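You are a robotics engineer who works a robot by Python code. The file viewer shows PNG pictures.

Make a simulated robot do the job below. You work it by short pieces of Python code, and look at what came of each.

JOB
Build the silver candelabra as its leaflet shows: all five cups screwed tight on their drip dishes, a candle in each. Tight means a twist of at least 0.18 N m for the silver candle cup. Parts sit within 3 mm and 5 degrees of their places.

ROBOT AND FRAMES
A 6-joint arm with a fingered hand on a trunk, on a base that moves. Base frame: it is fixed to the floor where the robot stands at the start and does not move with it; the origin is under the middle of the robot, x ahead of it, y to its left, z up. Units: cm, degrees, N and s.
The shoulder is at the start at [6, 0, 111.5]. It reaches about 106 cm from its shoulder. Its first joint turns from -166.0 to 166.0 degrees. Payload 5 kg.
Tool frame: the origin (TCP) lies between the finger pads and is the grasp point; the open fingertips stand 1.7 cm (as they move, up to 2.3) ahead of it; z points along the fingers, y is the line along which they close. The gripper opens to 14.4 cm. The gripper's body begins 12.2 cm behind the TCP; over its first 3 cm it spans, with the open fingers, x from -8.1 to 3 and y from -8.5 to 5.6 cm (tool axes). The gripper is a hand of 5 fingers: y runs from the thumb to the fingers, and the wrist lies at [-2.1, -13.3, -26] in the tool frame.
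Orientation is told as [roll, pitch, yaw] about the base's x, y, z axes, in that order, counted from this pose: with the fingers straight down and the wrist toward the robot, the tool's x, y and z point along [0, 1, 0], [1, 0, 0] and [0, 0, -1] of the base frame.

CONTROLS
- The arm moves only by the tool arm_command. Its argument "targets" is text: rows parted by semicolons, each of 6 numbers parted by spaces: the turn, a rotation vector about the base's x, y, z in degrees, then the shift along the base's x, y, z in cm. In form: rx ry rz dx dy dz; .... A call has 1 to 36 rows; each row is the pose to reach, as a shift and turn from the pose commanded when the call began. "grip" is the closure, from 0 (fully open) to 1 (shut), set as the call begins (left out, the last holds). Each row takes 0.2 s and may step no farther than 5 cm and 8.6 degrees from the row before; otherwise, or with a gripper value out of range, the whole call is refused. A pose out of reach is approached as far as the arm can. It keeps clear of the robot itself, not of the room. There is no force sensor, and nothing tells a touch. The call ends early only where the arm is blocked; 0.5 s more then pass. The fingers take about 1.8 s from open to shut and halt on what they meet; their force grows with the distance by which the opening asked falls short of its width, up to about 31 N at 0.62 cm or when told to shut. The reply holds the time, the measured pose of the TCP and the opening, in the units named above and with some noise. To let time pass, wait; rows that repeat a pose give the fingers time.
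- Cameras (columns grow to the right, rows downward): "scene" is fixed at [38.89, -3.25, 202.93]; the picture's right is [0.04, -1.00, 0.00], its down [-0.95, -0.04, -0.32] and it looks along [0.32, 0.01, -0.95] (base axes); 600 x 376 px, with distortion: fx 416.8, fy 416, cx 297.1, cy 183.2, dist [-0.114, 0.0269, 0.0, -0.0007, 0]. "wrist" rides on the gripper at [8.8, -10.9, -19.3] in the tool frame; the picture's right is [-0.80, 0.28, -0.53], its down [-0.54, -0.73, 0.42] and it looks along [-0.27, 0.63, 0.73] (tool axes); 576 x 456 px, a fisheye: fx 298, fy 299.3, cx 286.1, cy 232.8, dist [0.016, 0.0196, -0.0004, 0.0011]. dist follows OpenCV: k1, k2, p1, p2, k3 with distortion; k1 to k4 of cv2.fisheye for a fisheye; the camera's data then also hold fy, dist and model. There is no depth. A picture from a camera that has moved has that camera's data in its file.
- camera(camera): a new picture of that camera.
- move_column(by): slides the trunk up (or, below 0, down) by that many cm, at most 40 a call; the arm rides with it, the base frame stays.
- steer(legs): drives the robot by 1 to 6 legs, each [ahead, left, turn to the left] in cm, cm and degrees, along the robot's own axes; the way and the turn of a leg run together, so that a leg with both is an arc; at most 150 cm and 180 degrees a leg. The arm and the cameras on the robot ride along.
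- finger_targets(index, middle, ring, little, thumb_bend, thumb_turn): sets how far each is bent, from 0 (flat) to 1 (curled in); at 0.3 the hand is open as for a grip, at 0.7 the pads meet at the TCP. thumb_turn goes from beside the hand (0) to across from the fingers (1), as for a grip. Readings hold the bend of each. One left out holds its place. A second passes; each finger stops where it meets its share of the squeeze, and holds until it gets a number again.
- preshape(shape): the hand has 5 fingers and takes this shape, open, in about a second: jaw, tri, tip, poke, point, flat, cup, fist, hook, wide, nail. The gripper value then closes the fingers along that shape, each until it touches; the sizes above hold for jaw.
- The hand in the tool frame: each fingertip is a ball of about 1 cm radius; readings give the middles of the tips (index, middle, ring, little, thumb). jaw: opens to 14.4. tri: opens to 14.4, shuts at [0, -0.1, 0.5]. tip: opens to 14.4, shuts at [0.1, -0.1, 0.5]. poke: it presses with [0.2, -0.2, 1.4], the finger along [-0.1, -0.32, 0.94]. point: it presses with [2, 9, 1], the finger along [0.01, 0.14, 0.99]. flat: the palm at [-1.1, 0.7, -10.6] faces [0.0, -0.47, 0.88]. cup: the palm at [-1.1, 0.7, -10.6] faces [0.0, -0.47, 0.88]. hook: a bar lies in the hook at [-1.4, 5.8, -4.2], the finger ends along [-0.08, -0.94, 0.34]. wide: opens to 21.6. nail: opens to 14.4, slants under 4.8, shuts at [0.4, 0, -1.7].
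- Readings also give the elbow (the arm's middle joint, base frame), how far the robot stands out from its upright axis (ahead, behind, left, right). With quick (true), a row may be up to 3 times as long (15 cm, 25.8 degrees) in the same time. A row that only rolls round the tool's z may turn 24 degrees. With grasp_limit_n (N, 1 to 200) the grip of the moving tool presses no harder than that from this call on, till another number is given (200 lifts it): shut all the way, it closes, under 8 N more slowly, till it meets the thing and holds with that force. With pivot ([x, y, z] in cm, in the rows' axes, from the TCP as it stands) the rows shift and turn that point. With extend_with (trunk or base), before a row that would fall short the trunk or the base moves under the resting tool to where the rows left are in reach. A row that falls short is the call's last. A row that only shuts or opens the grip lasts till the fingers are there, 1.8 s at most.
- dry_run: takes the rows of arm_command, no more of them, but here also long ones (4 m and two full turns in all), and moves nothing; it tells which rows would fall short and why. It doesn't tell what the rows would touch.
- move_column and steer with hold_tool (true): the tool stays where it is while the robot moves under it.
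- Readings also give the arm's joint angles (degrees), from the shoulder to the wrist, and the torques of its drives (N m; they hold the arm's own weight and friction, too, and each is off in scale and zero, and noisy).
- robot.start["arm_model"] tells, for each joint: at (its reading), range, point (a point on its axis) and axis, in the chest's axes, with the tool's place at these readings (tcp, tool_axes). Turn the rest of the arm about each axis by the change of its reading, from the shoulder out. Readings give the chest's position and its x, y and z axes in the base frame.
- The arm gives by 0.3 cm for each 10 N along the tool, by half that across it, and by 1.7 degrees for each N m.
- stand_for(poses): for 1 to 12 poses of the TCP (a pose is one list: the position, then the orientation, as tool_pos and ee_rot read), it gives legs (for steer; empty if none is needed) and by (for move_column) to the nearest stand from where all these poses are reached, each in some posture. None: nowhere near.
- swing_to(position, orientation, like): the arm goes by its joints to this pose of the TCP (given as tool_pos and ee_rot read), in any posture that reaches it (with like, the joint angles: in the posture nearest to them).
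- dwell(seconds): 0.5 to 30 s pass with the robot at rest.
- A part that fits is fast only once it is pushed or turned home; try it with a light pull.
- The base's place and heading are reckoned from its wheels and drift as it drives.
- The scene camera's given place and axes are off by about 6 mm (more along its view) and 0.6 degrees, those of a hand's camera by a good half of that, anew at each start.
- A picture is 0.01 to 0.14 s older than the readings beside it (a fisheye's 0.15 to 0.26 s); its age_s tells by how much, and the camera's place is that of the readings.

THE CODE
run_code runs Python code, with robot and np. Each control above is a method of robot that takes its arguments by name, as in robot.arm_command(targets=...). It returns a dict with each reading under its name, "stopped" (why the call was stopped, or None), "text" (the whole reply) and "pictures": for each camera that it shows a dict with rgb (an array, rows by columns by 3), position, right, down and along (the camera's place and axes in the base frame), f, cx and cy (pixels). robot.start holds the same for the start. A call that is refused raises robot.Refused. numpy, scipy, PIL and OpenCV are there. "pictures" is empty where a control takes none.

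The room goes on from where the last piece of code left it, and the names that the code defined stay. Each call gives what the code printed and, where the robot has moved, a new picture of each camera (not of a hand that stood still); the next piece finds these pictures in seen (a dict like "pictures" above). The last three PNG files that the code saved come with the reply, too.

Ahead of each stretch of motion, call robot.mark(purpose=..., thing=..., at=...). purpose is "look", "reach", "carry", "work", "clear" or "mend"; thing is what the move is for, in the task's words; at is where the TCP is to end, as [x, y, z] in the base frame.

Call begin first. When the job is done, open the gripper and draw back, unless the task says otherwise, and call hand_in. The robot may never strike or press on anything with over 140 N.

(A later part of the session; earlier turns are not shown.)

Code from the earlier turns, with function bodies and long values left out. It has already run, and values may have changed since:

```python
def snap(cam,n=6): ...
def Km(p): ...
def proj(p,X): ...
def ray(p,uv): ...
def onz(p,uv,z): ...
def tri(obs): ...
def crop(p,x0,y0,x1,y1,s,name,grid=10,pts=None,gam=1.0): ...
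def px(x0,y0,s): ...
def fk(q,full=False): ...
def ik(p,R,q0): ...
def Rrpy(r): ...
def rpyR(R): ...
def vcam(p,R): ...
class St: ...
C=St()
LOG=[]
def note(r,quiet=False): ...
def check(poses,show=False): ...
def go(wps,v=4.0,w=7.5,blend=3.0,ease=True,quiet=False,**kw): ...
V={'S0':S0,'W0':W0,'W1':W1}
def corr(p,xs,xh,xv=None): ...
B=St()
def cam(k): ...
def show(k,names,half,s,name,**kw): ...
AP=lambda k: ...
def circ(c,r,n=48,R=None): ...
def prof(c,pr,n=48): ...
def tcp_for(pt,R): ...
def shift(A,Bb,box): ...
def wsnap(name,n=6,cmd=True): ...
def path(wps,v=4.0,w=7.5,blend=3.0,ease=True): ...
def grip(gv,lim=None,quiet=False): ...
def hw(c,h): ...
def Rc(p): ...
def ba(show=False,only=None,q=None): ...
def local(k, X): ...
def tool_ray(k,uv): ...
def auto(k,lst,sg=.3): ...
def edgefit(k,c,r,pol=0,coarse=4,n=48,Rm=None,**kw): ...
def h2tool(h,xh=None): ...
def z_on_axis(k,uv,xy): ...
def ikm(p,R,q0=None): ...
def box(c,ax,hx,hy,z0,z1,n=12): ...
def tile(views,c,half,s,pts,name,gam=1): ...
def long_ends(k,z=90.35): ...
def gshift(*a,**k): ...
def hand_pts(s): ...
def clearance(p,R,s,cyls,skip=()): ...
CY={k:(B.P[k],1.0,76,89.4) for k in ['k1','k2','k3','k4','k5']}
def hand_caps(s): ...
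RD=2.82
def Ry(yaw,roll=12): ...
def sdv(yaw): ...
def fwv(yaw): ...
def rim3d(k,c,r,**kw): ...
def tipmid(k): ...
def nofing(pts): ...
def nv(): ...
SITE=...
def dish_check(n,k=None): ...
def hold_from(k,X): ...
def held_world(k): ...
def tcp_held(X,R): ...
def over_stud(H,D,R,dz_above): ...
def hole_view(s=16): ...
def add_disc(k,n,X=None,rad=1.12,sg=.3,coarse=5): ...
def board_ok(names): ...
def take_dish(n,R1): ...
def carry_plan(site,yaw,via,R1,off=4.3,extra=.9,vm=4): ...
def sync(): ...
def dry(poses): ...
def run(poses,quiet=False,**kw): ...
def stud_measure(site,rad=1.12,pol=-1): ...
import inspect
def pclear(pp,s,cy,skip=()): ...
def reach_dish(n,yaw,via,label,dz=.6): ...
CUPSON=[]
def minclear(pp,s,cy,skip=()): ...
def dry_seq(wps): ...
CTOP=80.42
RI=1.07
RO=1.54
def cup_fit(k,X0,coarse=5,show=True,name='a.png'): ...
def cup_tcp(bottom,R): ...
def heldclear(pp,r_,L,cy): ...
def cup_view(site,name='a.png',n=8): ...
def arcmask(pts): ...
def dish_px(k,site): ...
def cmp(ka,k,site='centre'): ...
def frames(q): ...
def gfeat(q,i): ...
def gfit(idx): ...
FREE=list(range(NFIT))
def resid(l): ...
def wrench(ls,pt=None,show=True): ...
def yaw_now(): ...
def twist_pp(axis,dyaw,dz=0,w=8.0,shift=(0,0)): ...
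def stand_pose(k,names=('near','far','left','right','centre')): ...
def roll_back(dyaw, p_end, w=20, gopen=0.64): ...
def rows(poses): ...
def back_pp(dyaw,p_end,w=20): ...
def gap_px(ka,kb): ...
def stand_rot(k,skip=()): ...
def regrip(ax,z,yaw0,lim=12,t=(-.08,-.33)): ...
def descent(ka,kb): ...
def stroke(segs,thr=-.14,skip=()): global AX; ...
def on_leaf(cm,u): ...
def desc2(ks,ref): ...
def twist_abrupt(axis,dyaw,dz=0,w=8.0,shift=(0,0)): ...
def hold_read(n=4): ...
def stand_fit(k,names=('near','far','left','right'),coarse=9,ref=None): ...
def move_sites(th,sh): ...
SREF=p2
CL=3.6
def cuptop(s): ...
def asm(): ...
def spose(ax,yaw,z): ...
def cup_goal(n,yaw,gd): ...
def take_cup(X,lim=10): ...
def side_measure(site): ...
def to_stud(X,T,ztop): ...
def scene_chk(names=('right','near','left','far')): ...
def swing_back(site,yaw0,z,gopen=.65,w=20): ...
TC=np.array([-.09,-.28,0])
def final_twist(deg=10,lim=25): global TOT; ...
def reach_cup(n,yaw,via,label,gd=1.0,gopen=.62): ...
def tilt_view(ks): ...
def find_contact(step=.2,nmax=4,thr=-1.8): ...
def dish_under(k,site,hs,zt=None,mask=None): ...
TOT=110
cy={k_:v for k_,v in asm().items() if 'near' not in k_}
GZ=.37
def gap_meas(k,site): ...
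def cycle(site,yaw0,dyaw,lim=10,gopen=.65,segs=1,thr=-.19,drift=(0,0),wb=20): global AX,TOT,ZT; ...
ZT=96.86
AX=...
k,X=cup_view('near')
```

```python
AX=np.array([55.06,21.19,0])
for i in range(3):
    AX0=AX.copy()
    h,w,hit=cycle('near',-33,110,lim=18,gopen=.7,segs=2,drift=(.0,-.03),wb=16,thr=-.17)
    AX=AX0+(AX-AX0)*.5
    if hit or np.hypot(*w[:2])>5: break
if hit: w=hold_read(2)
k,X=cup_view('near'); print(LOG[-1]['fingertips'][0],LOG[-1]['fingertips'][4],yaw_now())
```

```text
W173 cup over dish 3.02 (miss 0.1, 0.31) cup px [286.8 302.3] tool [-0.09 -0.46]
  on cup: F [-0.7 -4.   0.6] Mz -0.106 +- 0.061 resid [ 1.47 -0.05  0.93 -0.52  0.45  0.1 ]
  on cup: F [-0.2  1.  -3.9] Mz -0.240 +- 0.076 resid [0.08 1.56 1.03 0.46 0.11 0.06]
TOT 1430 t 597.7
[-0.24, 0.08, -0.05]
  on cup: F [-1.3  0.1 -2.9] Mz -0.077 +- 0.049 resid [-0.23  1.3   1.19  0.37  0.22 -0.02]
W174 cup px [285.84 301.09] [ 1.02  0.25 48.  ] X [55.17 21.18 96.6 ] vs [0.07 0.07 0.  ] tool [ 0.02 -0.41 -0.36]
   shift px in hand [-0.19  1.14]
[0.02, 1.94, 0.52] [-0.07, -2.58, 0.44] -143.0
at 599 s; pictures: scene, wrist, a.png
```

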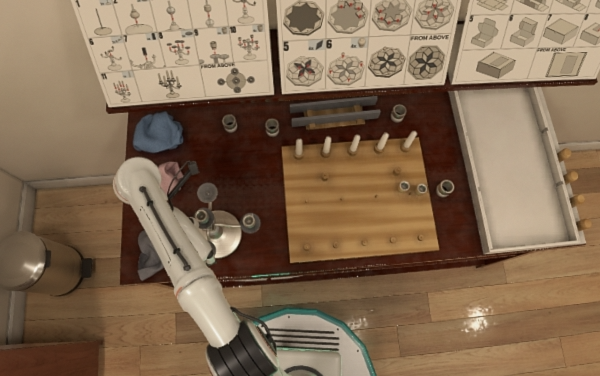

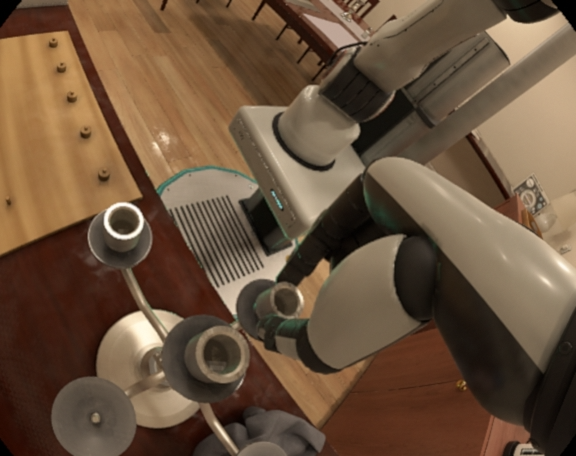

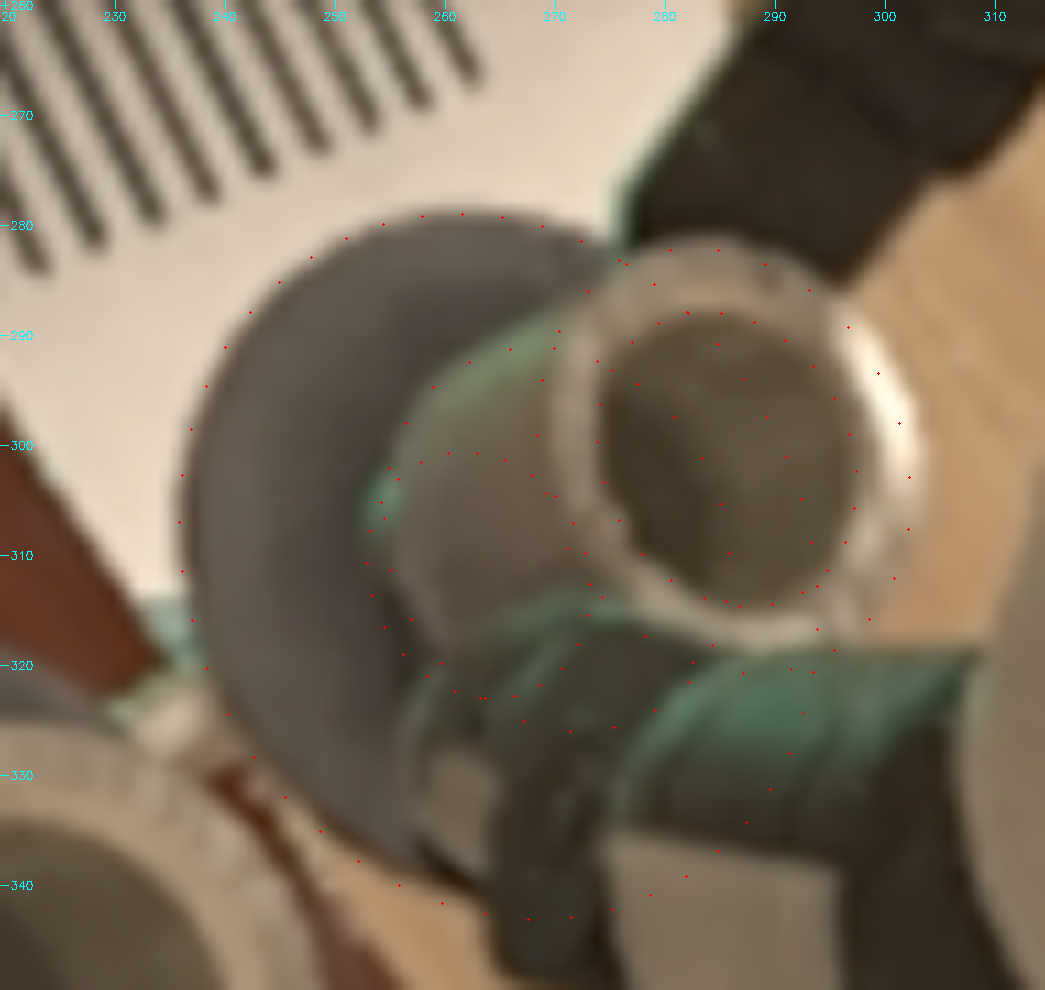

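```python
def cycle(site,yaw0,dyaw,lim=10,gopen=.65,segs=1,thr=-.19,drift=(0,0),wb=20,gain=.25):
    global AX,TOT,ZT
    k,h,t,f=swing_back(site,yaw0,ZT-GZ,gopen,wb)
    e=(t-TC)[:2]
    if np.linalg.norm(e)>.45: raise RuntimeError('cup off')
    d=C.R@np.r_[e,0]
    if abs(e[0])>.15 or abs(e[1])>.24: a=AX+d*.7; run([(C.p+d*.7,C.R)],quiet=True); print('   recentred',d[:2].round(2))
    else: a=AX+d*.4
    AX=AX+d*gain
    r=grip(1.0,lim,quiet=True); hit=False
    for i in range(segs):
        dz=-.08*dyaw/segs/360; sh=np.array(drift)/segs
        r=run(twist_pp(a,-dyaw/segs,dz,w=8.5,shift=sh),quiet=True); a=a+np.r_[sh,0]; TOT+=dyaw/segs; ZT+=dz; w=wrench(LOG[-1:])
        if w[5]<thr:
            w=hold_read(2)
            if w[5]<thr: hit=True; break
    C.ax=a
    print('TOT',round(TOT),'t',r['time'])
    return h,w,hit
for i in range(3):
    h,w,hit=cycle('near',-33,110,lim=18,gopen=.7,segs=2,drift=(.0,-.03),wb=16,thr=-.16)
    if hit or np.hypot(*w[:2])>5: break
k,X=cup_view('near'); print(LOG[-1]['fingertips'][0],LOG[-1]['fingertips'][4],yaw_now())
```

```text
W175 cup over dish 3.01 (miss 0.2, 0.28) cup px [286.7 300.8] tool [-0.04 -0.35]
  on cup: F [-0.5  0.6  1. ] Mz -0.066 +- 0.061 resid [-0.23 -0.25 -0.55  0.13  0.16  0.01]
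  on cup: F [-1.7  6.   0.4] Mz -0.284 +- 0.075 resid [-2.24 -0.68 -0.57  1.81  1.02 -0.14]
[-0.28, -0.26, -0.39]
  on cup: F [-1.5  5.7  0.4] Mz -0.318 +- 0.049 resid [-2.05 -0.57 -0.66  1.71  1.   -0.1 ]
TOT 1540 t 608.7
W176 cup px [288.8 303. ] [ 1.    0.26 48.  ] X [55.05 21.42 96.49] vs [-0.1   0.31  0.  ] tool [-0.27 -0.42 -0.36]
   shift px in hand [2.77 3.05]
[0.16, 1.87, 0.69] [0.02, -2.54, 0.35] -143.00000000000003
at 610 s; pictures: scene, wrist, a.png
```

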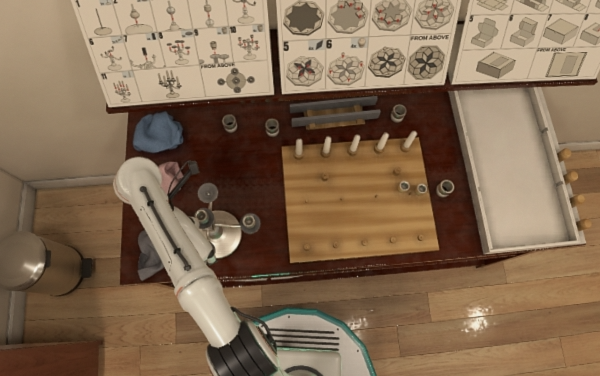

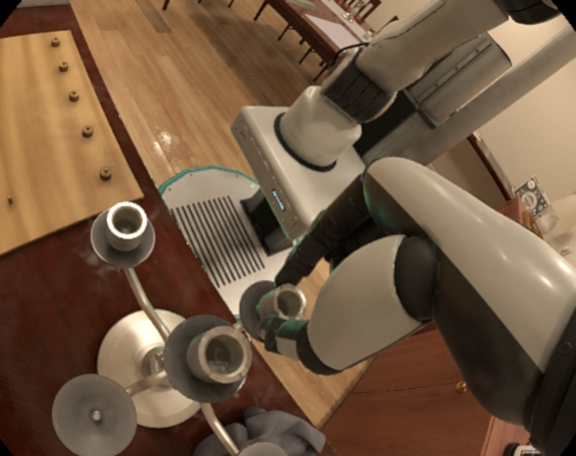

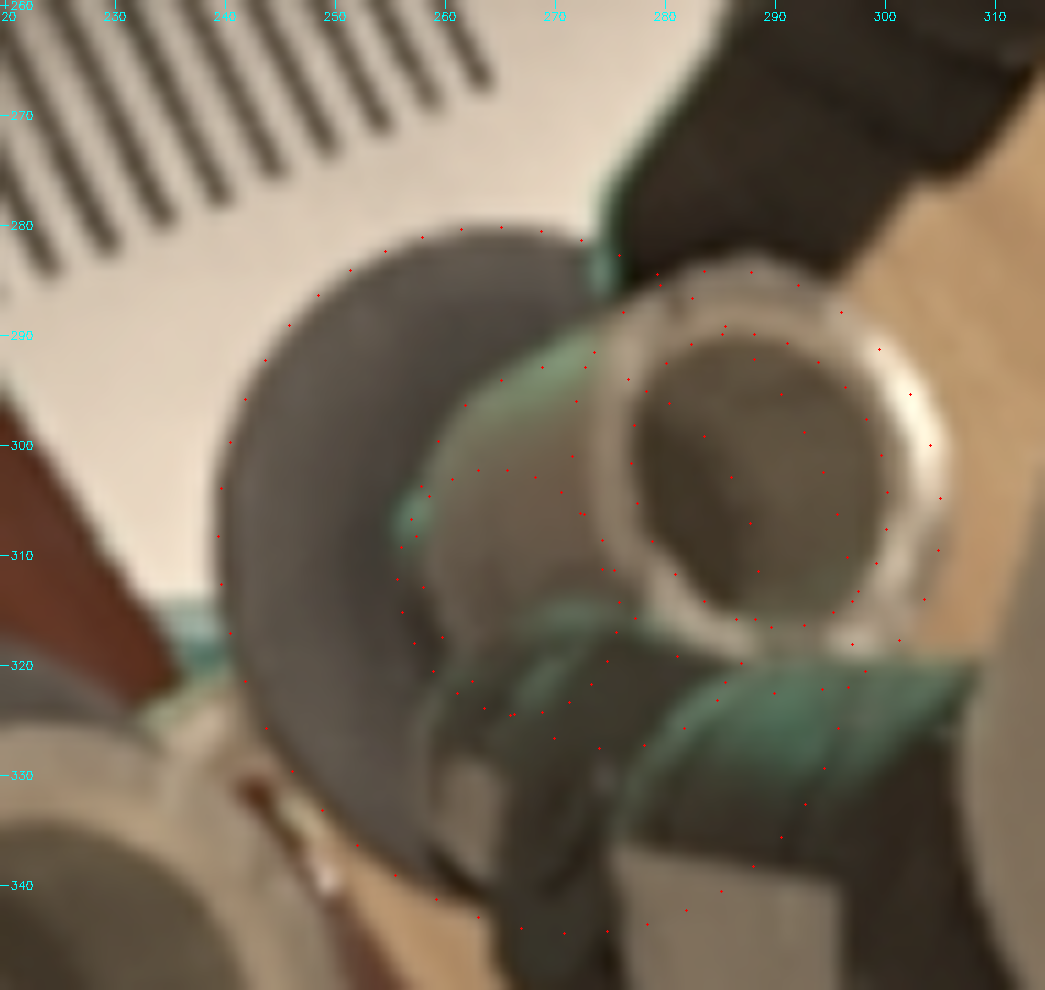

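```python
def final_regrip(site,yaw0,gopen,deg=14,lim=22):
    global AX,TOT
    k,h,t,f=swing_back(site,yaw0,ZT-GZ,gopen,16)
    e=(t-np.array([-.03,-.28,0]))[:2]; d=C.R@np.r_[e,0]
    if np.linalg.norm(e)>.45: raise RuntimeError('cup off')
    if abs(e[0])>.1 or abs(e[1])>.2: run([(C.p+d*.8,C.R)],quiet=True); print('   recentred',d[:2].round(2))
    r=grip(1.0,lim,quiet=True); wrench(LOG[-1:])
    a=C.p+C.R@np.array([-.03,-.3,0]); r=run(twist_pp(a,-deg,0,w=5)); TOT+=deg; w=hold_read(3); print(r['fingertips'][0],r['fingertips'][4]); return w
w=final_regrip('near',-85,.7); k,X=cup_view('near')
```

```text
W177 cup over dish 3.09 (miss 0.7, 0.23) cup px [287. 303.] tool [-0.12 -0.51]
   recentred [-0.11  0.22]
  on cup: F [-0.   1.2  1.2] Mz -0.018 +- 0.061 resid [-0.16 -0.55 -0.9   0.12 -0.04 -0.01]
t 617.0 pos [55.25, 21.12, 96.27] rot [0.1, -0.3, -98.9] dp [ 0.28 -0.01  0.1 ] dr [-0.3 -0.1  0.1] open 2.53 stop None 
  q [-47.6, 17.5, 0.0, 88.8, -69.0, 132.7, 98.0] tq [-0.64, -23.36, 0.65, -12.08, -0.46, 1.55, -0.02] chest 97.45
[-0.21, -0.16, -0.27, -0.31]
  on cup: F [-3.5  1.   1. ] Mz -0.244 +- 0.040 resid [-0.92 -0.61  0.34  1.04  1.01 -0.03]
[0.06, 1.9, 0.52] [-0.41, -2.45, 0.24]
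W178 cup px [288.03 301.15] [ 1.   0.2 48. ] X [54.92 21.48 96.51] vs [-0.19  0.03  0.  ] tool [-0.16 -0.31 -0.36]
   shift px in hand [2.  1.2]
at 619 s; pictures: scene, wrist, a.png
```

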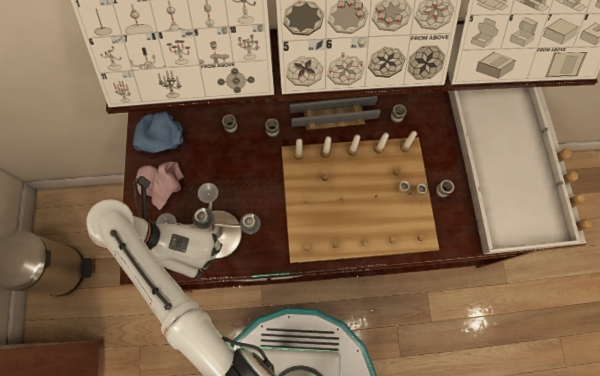

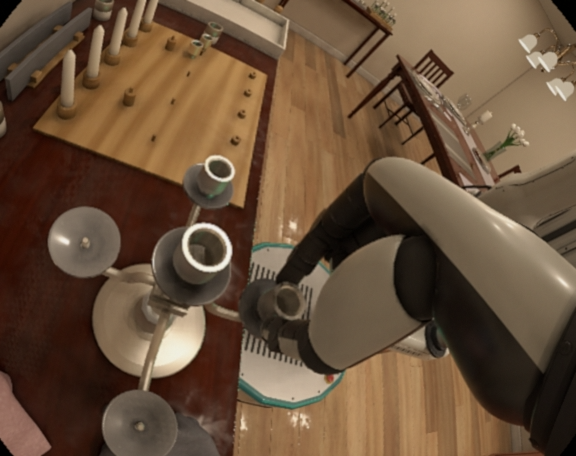

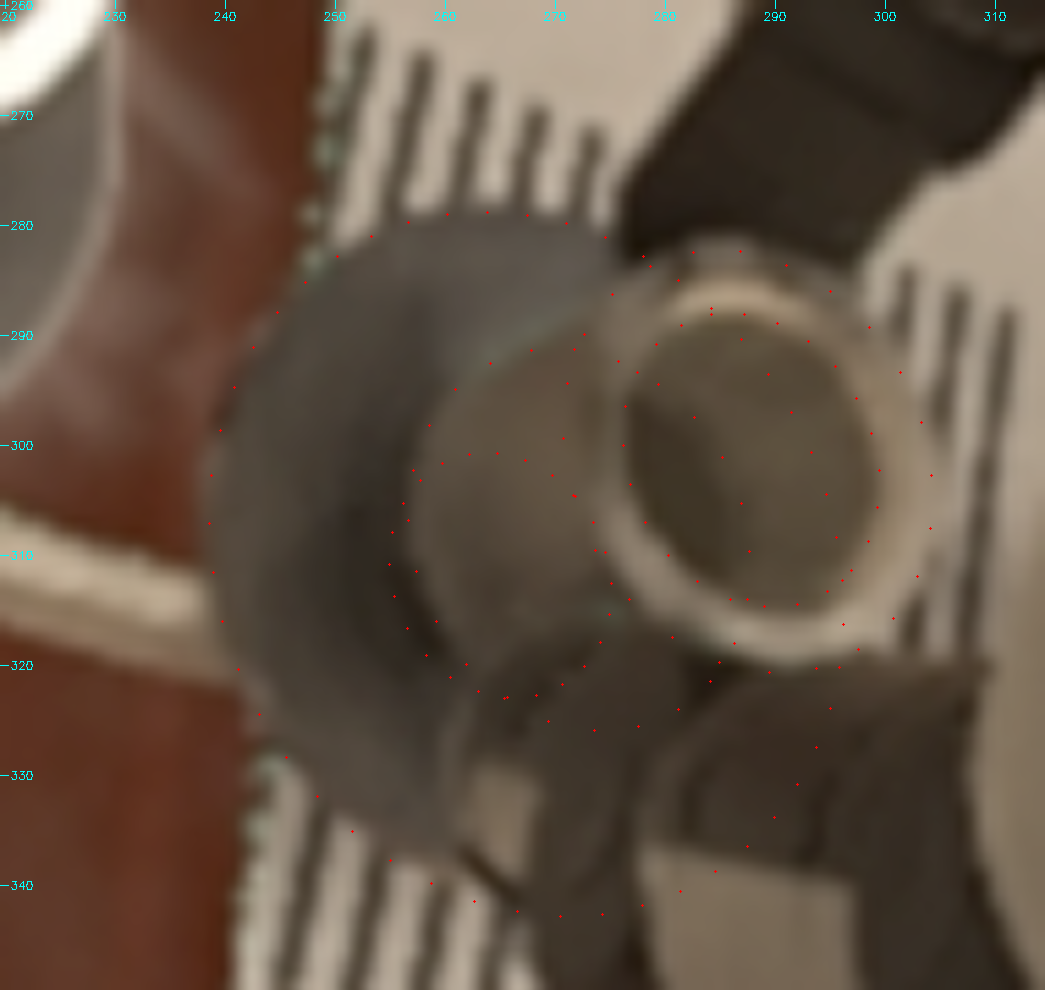

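```python
a=C.p+C.R@np.array([-.03,-.3,0]); sh=C.R[:2,0]*.08
r=run(twist_pp(a,-9,0,w=5,shift=sh)); TOT+=9; w=hold_read(3); print(r['fingertips'][0],r['fingertips'][4]); k,X=cup_view('near')
```

```text
t 620.2 pos [55.06, 21.08, 96.26] rot [0.1, -0.2, -107.7] dp [ 0.06 -0.05  0.09] dr [-0.2 -0.   0.3] open 2.51 stop None 
  q [-46.0, 19.5, 0.0, 86.1, -68.7, 137.8, 101.2] tq [1.11, -24.28, 0.23, -12.0, -1.13, 0.76, 0.36] chest 97.45
[-0.35, -0.38, -0.32, -0.36]
  on cup: F [ 0.  -0.6  0.7] Mz -0.358 +- 0.040 resid [ 0.68 -0.38 -0.06 -0.03  0.32  0.3 ]
[0.06, 1.9, 0.52] [-0.23, -2.51, 0.4]
W179 cup px [286.89 301.01] [ 1.01  0.23 48.  ] X [55.   21.52 96.56] vs [-0.08  0.07  0.  ] tool [-0.06 -0.35 -0.36]
   shift px in hand [0.87 1.06]
at 622 s; pictures: scene, wrist, a.png
```

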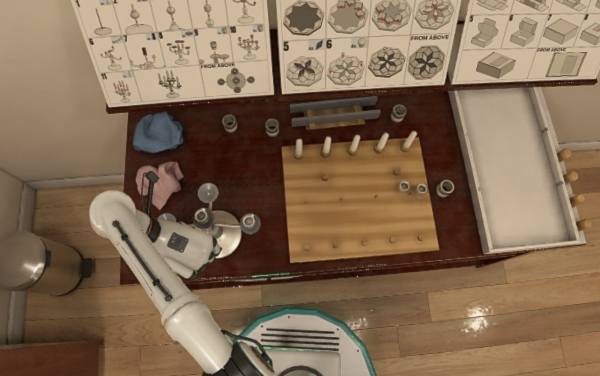

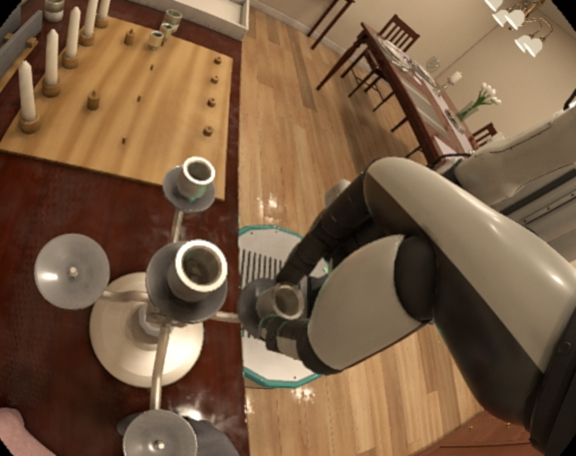

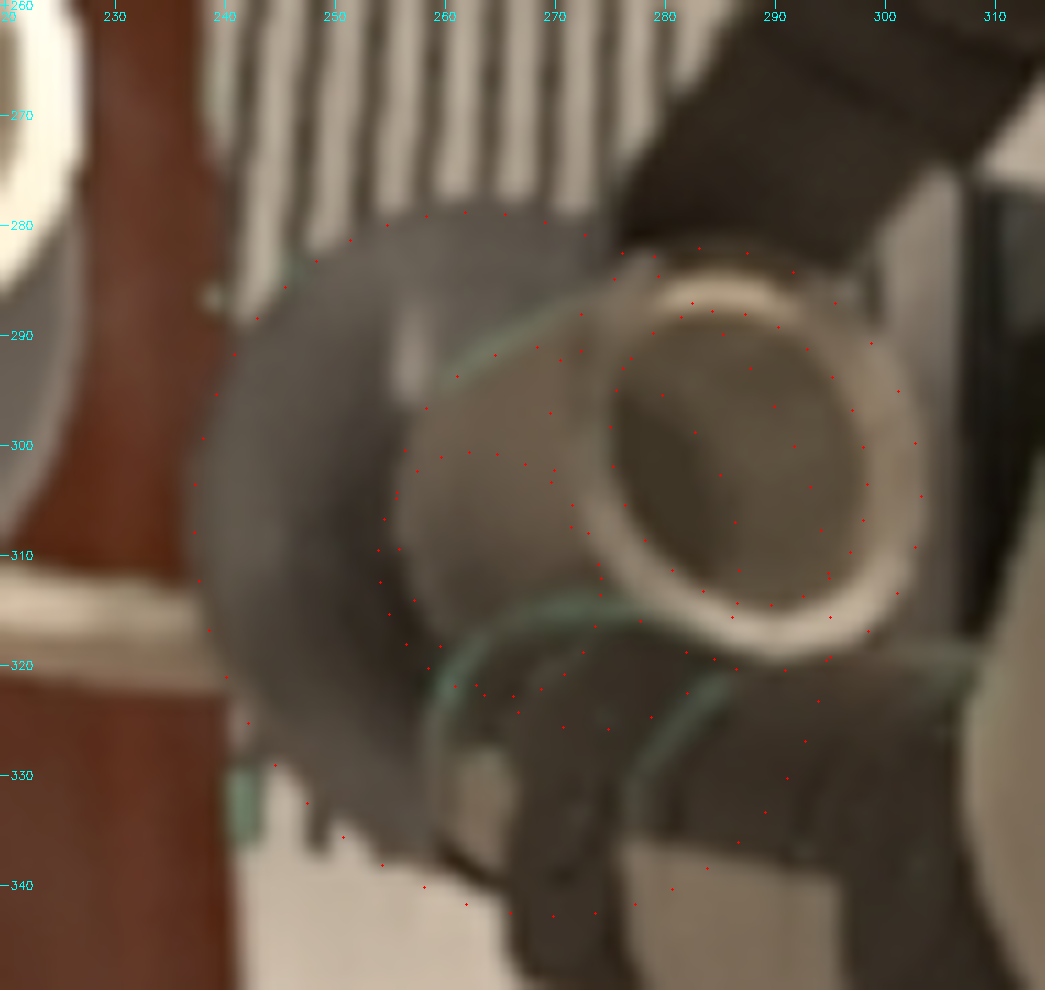

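```python
robot.mark(purpose='clear',thing='candle cup on the near arm',at=(C.p+[0,0,4]).tolist())
r=grip(.65,12); FREE.append(len(LOG)-1); CUPSON.append('near')
k=nv(); wsnap(k,8); gap_meas(k,'near'); A_,B_=stand_fit(k,('far',)); KN=k
p2=snap('scene',6); print([gshift(SREF,p2,b) for b in ((216,232,243,260),)])
SITE['near'][:2]=[55.0,21.45]
B.P['c3']=np.array([80.2,-35.08,CTOP]); B.P['c4']=np.array([79.62,-40.65,CTOP])
via=[(C.p+[-.3,0,3.0],C.R),(np.array([57,10,101]),Ry(-80,0)),(np.array([66,-8,98]),Ry(-35,0)),(np.array([76,-28,92]),Ry(5,0))]
g,R1=cup_goal('c4',20,.85)
pp=path(via+[(g+[0,0,7],R1),(g+[0,0,2.5],R1),(g,R1)],v=[3]+[4.2]*len(via)+[3,1.5],blend=2.5); check(pp,True)
print(dry(pp),minclear(pp[1:],3.8,{**asm(),**{k_:v for k_,v in CY.items() if k_!='c4'}}))
```

```text
t 623.5 pos [55.1, 21.12, 96.27] rot [0.2, -0.2, -108.3] dp [ 0.1  -0.01  0.1 ] dr [-0.3 -0.1 -0.3] open 5.17 stop None 
  q [-45.9, 19.5, 0.0, 86.0, -68.7, 138.2, 101.4] tq [0.61, -23.59, 0.3, -12.11, -1.28, 0.33, 0.1] chest 97.45
   W180 cup over dish 3.06 (miss 0.1, 0.30) cup px [286.5 300.9] tool [-0.02 -0.36]
   far [70.96 22.32 93.31] [-0.05 -0.15] [ 1.    0.12 69.  ]
[(array([ 0.37, -0.45], dtype=float32), 0.83)]
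check: rows 27 max step 24.0 end [ 39.  42.   0.  75.  26.  59. -99.] min|J6| 35.0 ok
(True, 'every row is in reach') [(1.72, 'c_near', 10, 0), (2.13, 'c_near', 10, 1), (2.65, 'c3', 0, 22), (2.65, 'c3', 0, 23)]
at 623 s; pictures: scene, wrist
```

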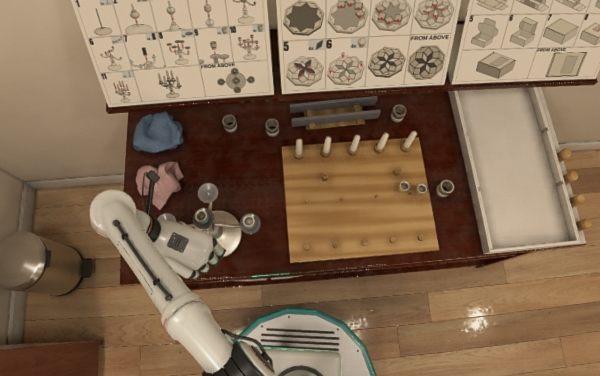

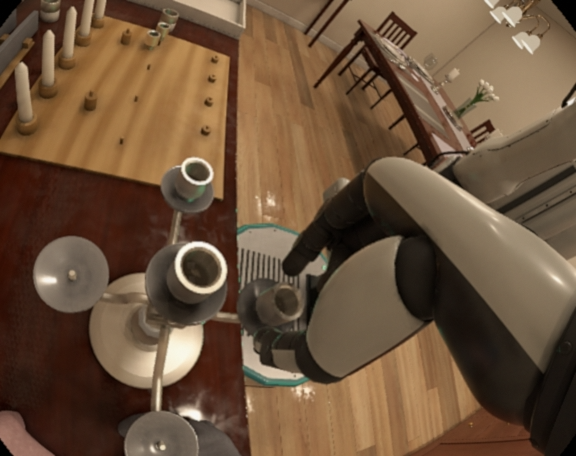

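```python
R1,k,X=reach_cup('c4',20,via,'candle cup for the far arm',gd=.85)
```

```text
check: rows 27 max step 24.0 end [ 39.  42.   0.  75.  26.  59. -99.] min|J6| 35.0 ok
(True, 'every row is in reach') [(1.72, 'c_near', 10, 0), (2.13, 'c_near', 10, 1), (2.65, 'c3', 0, 22), (2.65, 'c3', 0, 23)]
t 629.7 pos [79.79, -40.47, 80.14] rot [0.0, 0.1, 19.7] dp [-0.06 -0.    0.09] dr [-0.   0.1 -0.3] open 5.49 stop None 
  q [39.4, 41.0, 0.0, 76.3, 26.5, 58.5, -98.9] tq [0.59, -34.22, 0.0, -14.07, 1.9, 0.31, 0.08] chest 97.65
W181 cup px [286.62 299.36] [ 0.99  0.14 48.  ] X [ 79.58 -40.61  80.42] vs [-0.04  0.04  0.  ] tool [-0.02 -0.21 -0.31]
at 630 s; pictures: scene, wrist, a.png
```

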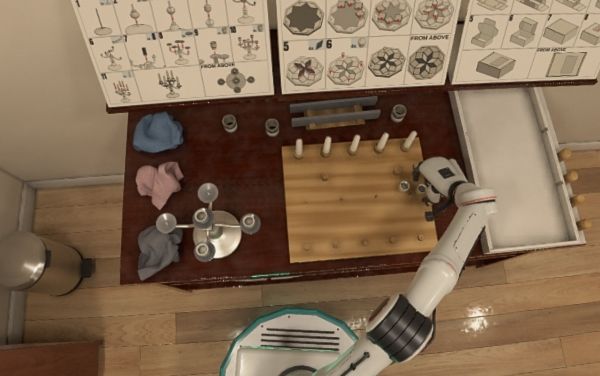

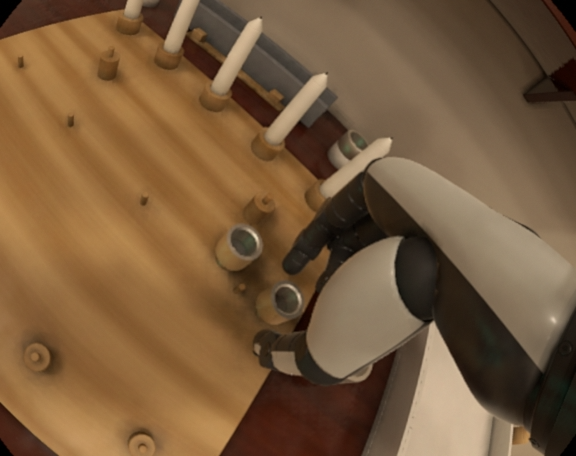

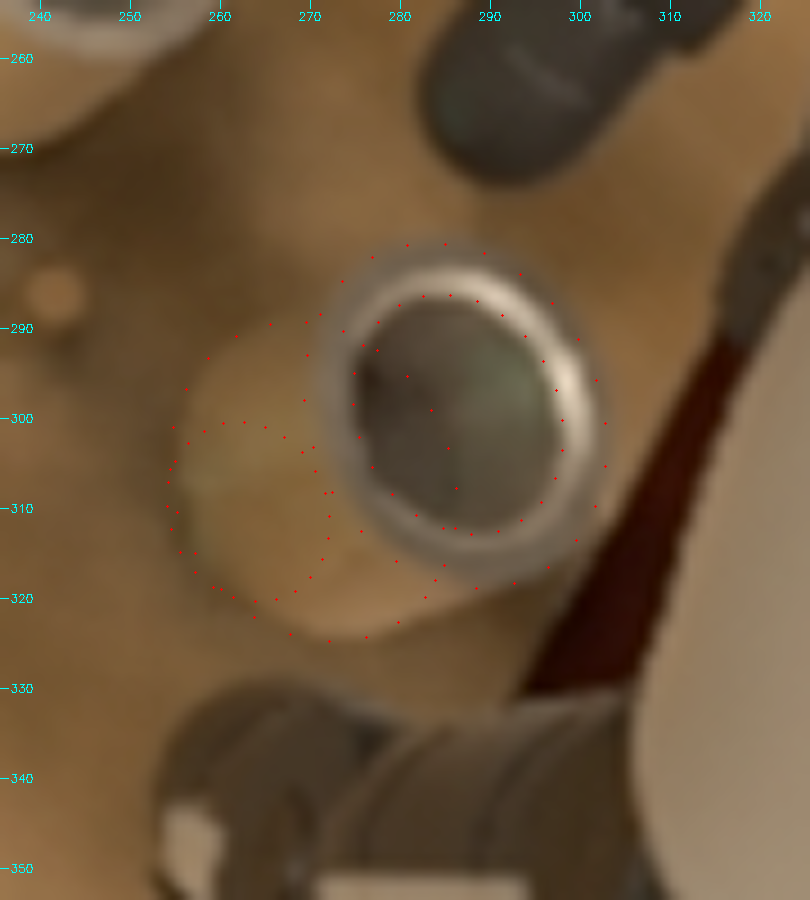

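```python
Xc3,_=cup_fit(k,B.P['c3'],show=False)
k,X=take_cup(X); CY.pop('c4',None)
SITE['far']=np.array([70.97,22.3,92.45]); SITE['centre'][:2]=[62.98,21.9]
yaw=139; R2=Ry(yaw,0); ST=SITE['far']+[0,0,1.06]
tgt=cup_tcp(ST+3.2*sdv(yaw)+[0,0,1.2],R2)
wps=[(C.p+[0,0,2],R1),(C.p+[-2.5,1.5,9],R1),(np.array([75,-15,96]),Ry(60,0)),(np.array([74,10,100]),Ry(112,0)),(tgt+[0,-2.5,1.0],R2),(tgt,R2)]
pp=path(wps,v=[1.5,3.5,4.2,4.2,3.5,2],blend=2.5); check(pp,True); print(dry(pp))
cy={**asm(),**CY}; print(minclear(pp,2.3,cy)); print(heldclear(pp,RO,CL,cy))
for p,R in pp[-12::3]: print((p+R@np.array([-2.1,-13.3,-26])).round(1),(p+R@np.array([8.8,-10.9,-19.3])).round(1))
```

```text
W181 cup px [243.56 242.17] [ 1.04  0.23 45.  ] X [ 80.1  -35.11  80.42] vs [-0.1  -0.03  0.  ] tool [ 4.99  2.13 -0.31]
t 631.6 pos [79.79, -40.49, 80.11] rot [0.0, 0.1, 19.7] dp [-0.06 -0.02  0.06] dr [-0.   0.1 -0.3] open 2.61 stop None 
  q [39.4, 41.0, 0.0, 76.3, 26.5, 58.5, -98.9] tq [0.86, -34.33, 0.69, -14.56, 1.97, 0.36, 0.15] chest 97.65
[0.11, 1.96, 0.53] [0.03, -2.55, 0.39]
W182 cup px [287.81 301.77] [ 1.    0.21 48.  ] X [ 79.5  -40.82  80.42] vs [-0.08 -0.21  0.  ] tool [-0.18 -0.35 -0.32]
check: rows 26 max step 8.1 end [ -20.   50.    0.   36.  -22.  143. -168.] min|J6| 60.0 BAD
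(True, 'every row is in reach')
[(2.32, 'c3', 0, 0), (2.54, 'c3', 0, 1), (3.16, 'd_far', 10, 24), (3.16, 'd_far', 10, 25)]
[(1.16, 'd_far', 24), (1.16, 'd_far', 25), (1.17, 'peg', 0), (1.18, 's_far', 23), (1.18, 's_far', 24), (1.18, 's_far', 25)]
[ 77.2 -12.2 124.6] [ 66.2 -10.4 117.9]
[8.130e+01 1.000e-01 1.259e+02] [ 70.4  -2.3 119.2]
[ 83.9  13.3 125.1] [ 74.6   7.1 118.4]
[ 84.1  17.6 124. ] [ 75.1  10.9 117.3]
at 632 s; pictures: scene, wrist, b.png
```

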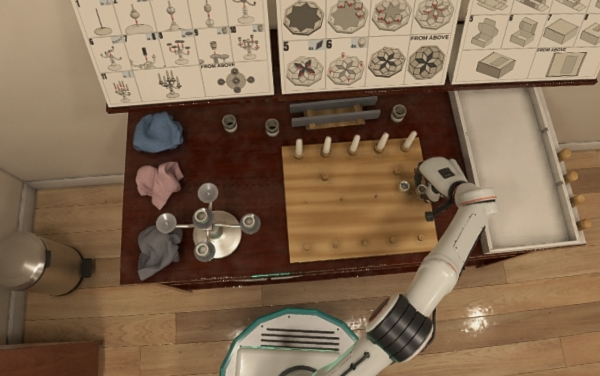

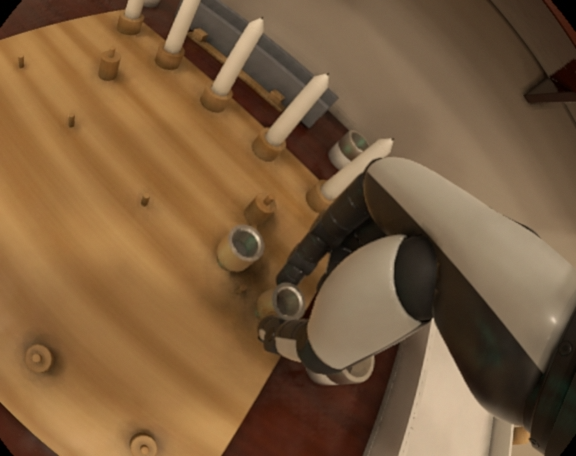

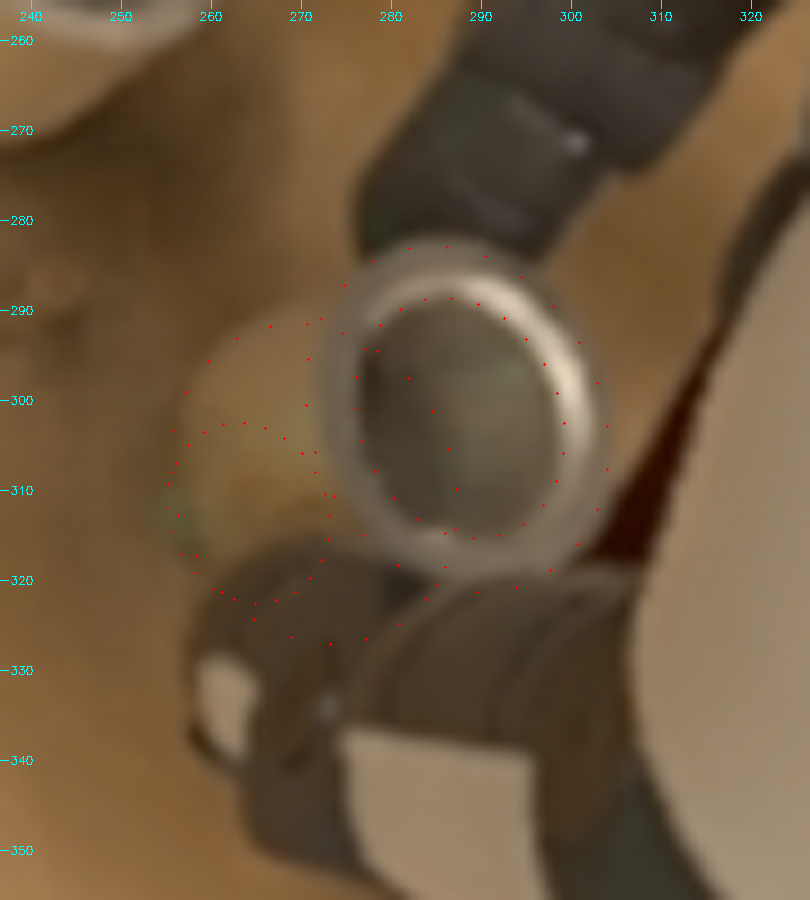

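```python
yaw=133; R2=Ry(yaw,0); tgt=cup_tcp(ST+3.2*sdv(yaw)+[0,0,1.2],R2)
wps=[(C.p+[0,0,2],R1),(C.p+[-2.5,1.5,9],R1),(np.array([75,-15,96]),Ry(58,0)),(np.array([74,10,100]),Ry(108,0)),(tgt+[0,-2.5,1.0],Ry(131,0)),(tgt,R2)]
pp=path(wps,v=[1.5,3.5,4.2,4.2,3.5,2],blend=2.5); assert check(pp,True)
print(minclear(pp,2.3,cy)); print(heldclear(pp,RO,CL,cy))
robot.mark(purpose='carry',thing='candle cup for the far arm',at=cup_tcp(ST,R2).tolist())
r=run(pp); k,X,Dn=side_measure('far')
u1=edgefit(KN,np.array([70.96,22.32,93.31]),RD,0,coarse=3,n=72)[0]; u2=proj(cam(k),Dn)[0]
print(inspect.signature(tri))
def tri2(a):
    A=np.zeros((3,3)); b=np.zeros(3)
    for cm_,u in a:
        d=ray(cm_,u)[0]; P=np.eye(3)-np.outer(d,d); A+=P; b+=P@cm_['position']
    X=np.linalg.solve(A,b); return X,[ (proj(c_,X)[0]-u).round(1) for c_,u in a]
print(tri2([(cam(KN),u1),(cam(k),u2)]))
```

```text
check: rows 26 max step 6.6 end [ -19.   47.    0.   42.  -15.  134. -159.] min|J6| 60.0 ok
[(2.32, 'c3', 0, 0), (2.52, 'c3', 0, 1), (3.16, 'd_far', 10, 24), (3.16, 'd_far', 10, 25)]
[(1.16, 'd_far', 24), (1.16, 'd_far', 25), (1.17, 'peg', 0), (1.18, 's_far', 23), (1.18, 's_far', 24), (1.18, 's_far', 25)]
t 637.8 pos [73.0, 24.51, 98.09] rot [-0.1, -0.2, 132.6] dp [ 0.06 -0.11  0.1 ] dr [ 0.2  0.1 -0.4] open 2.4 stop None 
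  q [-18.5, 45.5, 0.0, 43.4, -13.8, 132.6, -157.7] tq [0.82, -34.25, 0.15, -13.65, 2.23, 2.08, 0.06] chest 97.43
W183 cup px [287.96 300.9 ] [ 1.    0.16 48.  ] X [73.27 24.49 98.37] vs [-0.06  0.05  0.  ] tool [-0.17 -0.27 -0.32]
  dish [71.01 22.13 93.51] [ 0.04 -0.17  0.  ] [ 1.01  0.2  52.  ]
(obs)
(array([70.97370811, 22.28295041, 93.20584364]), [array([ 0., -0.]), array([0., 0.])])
at 638 s; pictures: scene, wrist, a.png, b.png
```

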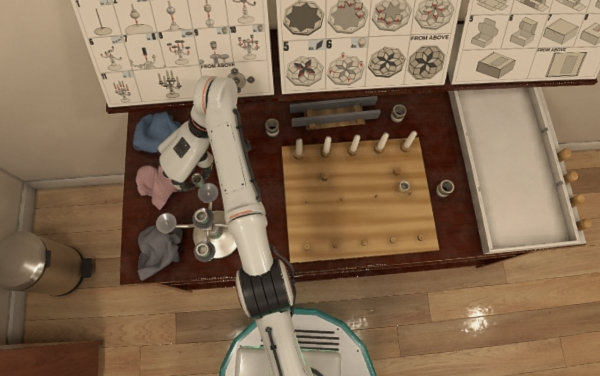

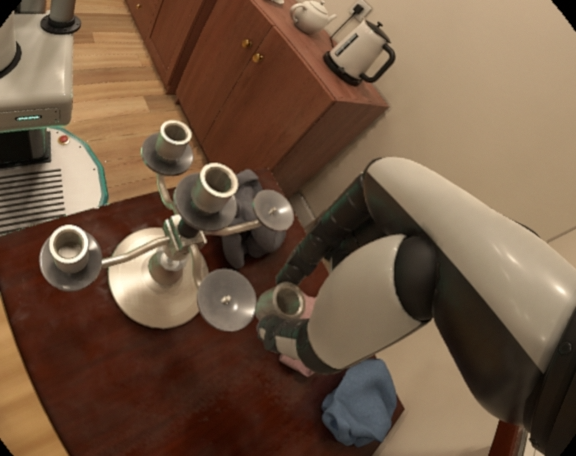

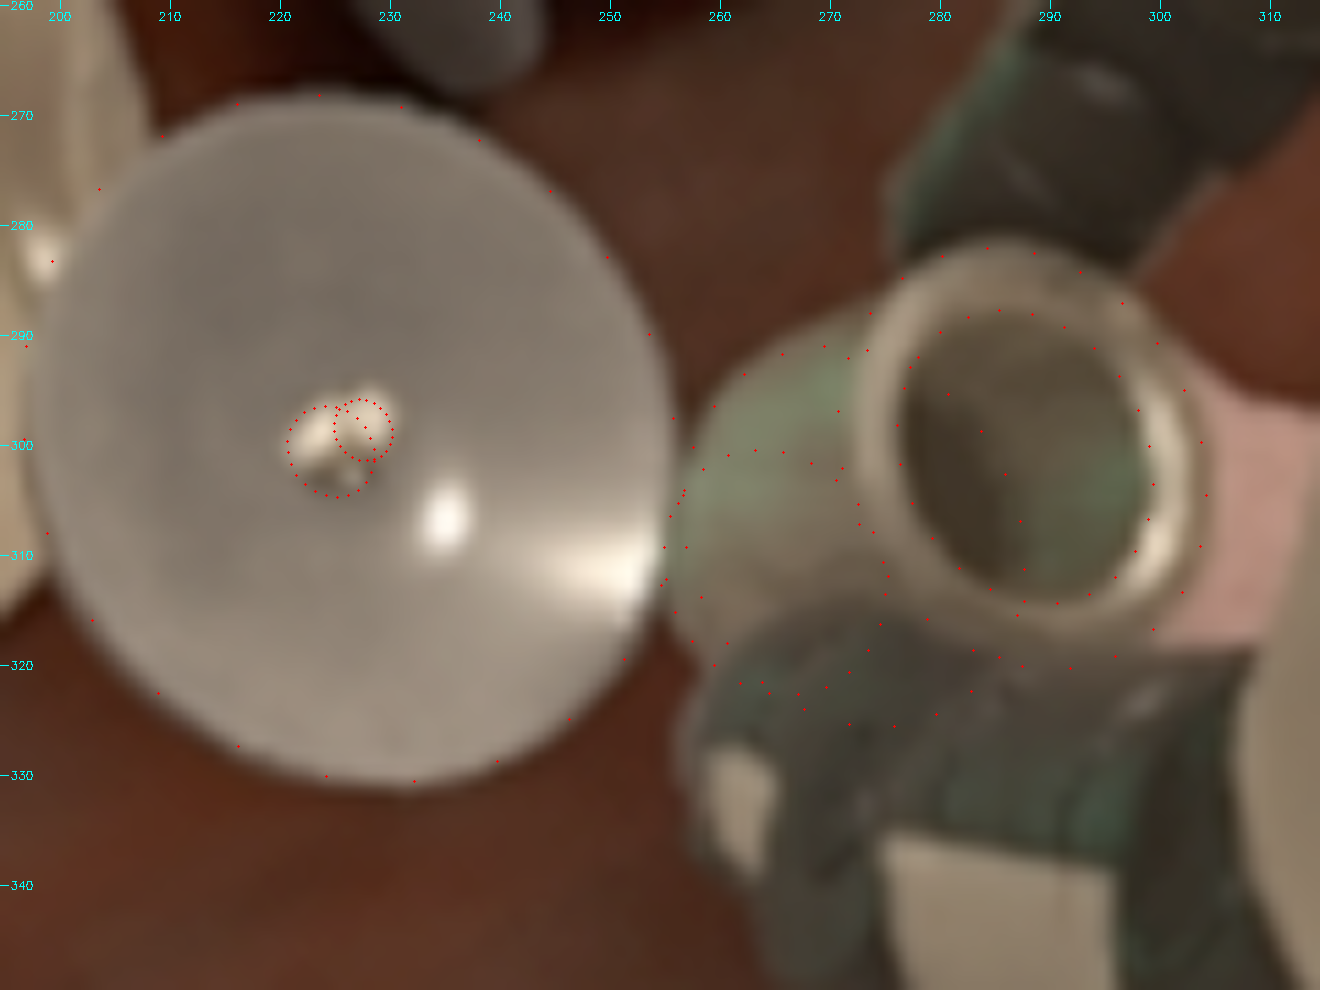

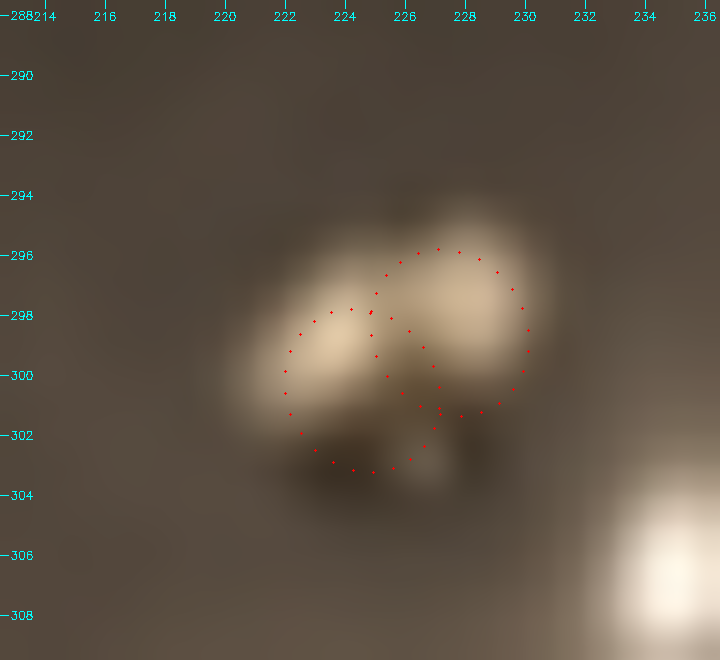

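```python
cm=cam(k); T=(onz(cm,np.array([227.9,297.5]),93.5)+onz(cm,u2,93.28))/2; print(onz(cm,np.array([227.9,297.5]),93.5),onz(cm,u2,93.28))
SITE['far']=np.array([70.98,22.25,92.25])
w=to_stud(X,T,97.45); k,X=cup_view('far'); o=dish_under(k,'far',(X[2]-93.28,X[2]-93.45))
```

```text
[70.92645133 22.21437249 93.5       ] [70.97911929 22.24524827 93.28      ]
t 639.7 pos [70.72, 22.19, 97.16] rot [-0.1, -0.1, 132.6] dp [ 0.09 -0.17  0.1 ] dr [ 0.1 -0.  -0.4] open 2.33 stop None 
  q [-17.3, 37.9, 0.0, 57.1, -10.2, 125.4, -157.6] tq [0.75, -32.02, 0.51, -13.67, 2.18, 1.99, -0.01] chest 97.43
  on cup: F [0.1 0.1 0.5] Mz 0.106 +- 0.080 resid [-0.14 -0.45 -0.09  0.06 -0.   -0.09]
W184 cup px [287.6  300.38] [ 0.99  0.18 44.  ] X [70.97 22.18 97.41] vs [-0.05 -0.01  0.  ] tool [-0.12 -0.25 -0.32]
   shift px in hand [-0.36 -0.52]
  h 4.128255099418936 dish-cup world [0.11 0.1 ] tool [-0.14 -0.01] px [263.8 312.7] [ 1.02  0.25 46.  ]
  h 3.9582550994189347 dish-cup world [0.12 0.  ] tool [-0.08 -0.09] px [263.9 312.8] [ 1.01  0.26 46.  ]
at 640 s; pictures: scene, wrist, a.png
```

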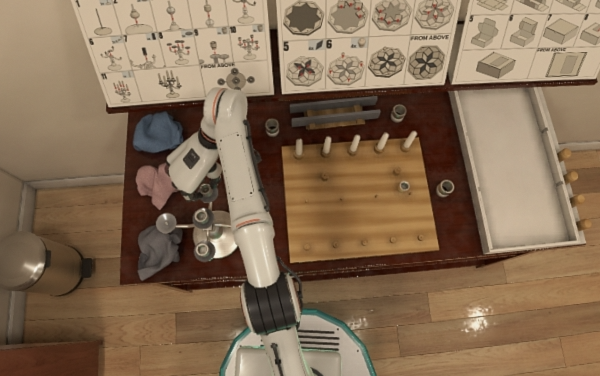

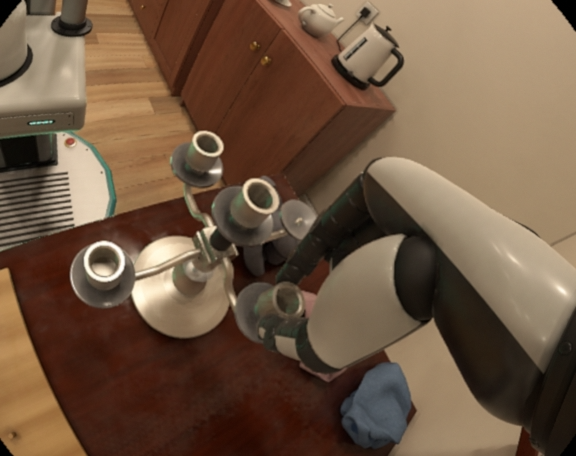

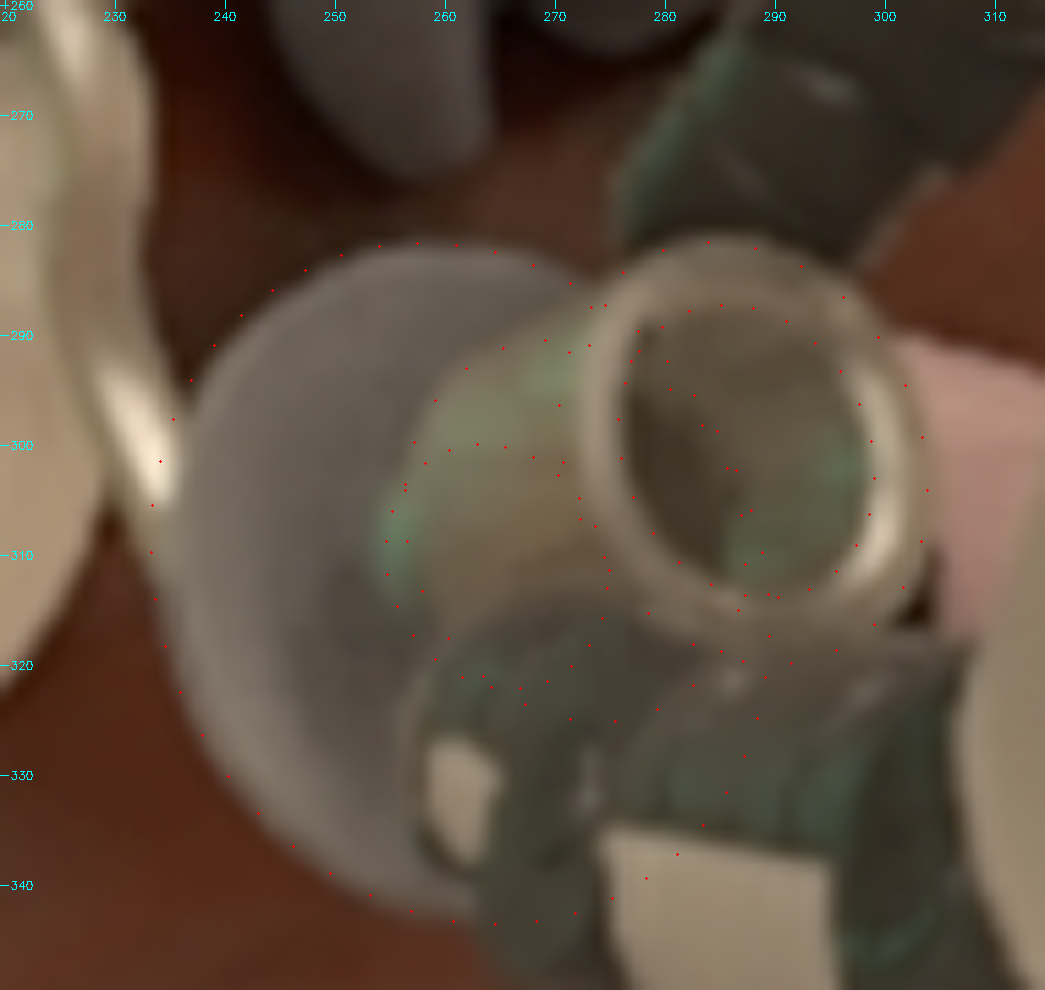

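```python
hold_from(k,X)
r=go([(C.p+[.07,.03,-.1],C.R),(C.p+[.07,.03,-.6],C.R)],v=.3,blend=0); wrench(LOG[-1:]); w=find_contact(nmax=3); k,X=cup_view('far'); o=dish_under(k,'far',(3.3,3.85))
```

```text
t 641.3 pos [70.7, 22.31, 96.64] rot [-0.1, -0.2, 132.6] dp [ 0.   -0.08  0.18] dr [ 0.2  0.1 -0.4] open 2.33 stop None 
  q [-17.3, 38.0, 0.0, 57.9, -9.6, 124.3, -157.4] tq [1.06, -30.98, 0.18, -13.0, 1.93, 1.58, 0.06] chest 97.44
  on cup: F [ 0.9  0.2 -1.6] Mz -0.069 +- 0.079 resid [ 0.17  0.62  0.57 -0.19 -0.41 -0.02]
  on cup: F [ 1.1  0.9 -4.4] Mz -0.056 +- 0.079 resid [-0.38  2.48  1.08 -0.38 -0.72 -0.08]
   z 96.26 [70.7, 22.31, 96.61]
W185 cup px [287.43 300.15] [ 1.    0.18 44.  ] X [70.94 22.24 96.76] vs [-0.02 -0.01  0.  ] tool [-0.1  -0.24 -0.32]
   shift px in hand [-0.17 -0.24]
  h 3.3 dish-cup world [ 0.17 -0.03] tool [-0.09 -0.15] px [267.3 311.6] [ 1.03  0.25 40.  ]
  h 3.85 dish-cup world [0.15 0.31] tool [-0.31  0.11] px [267.2 311.5] [ 1.04  0.25 41.  ]
at 642 s; pictures: scene, wrist, a.png
```

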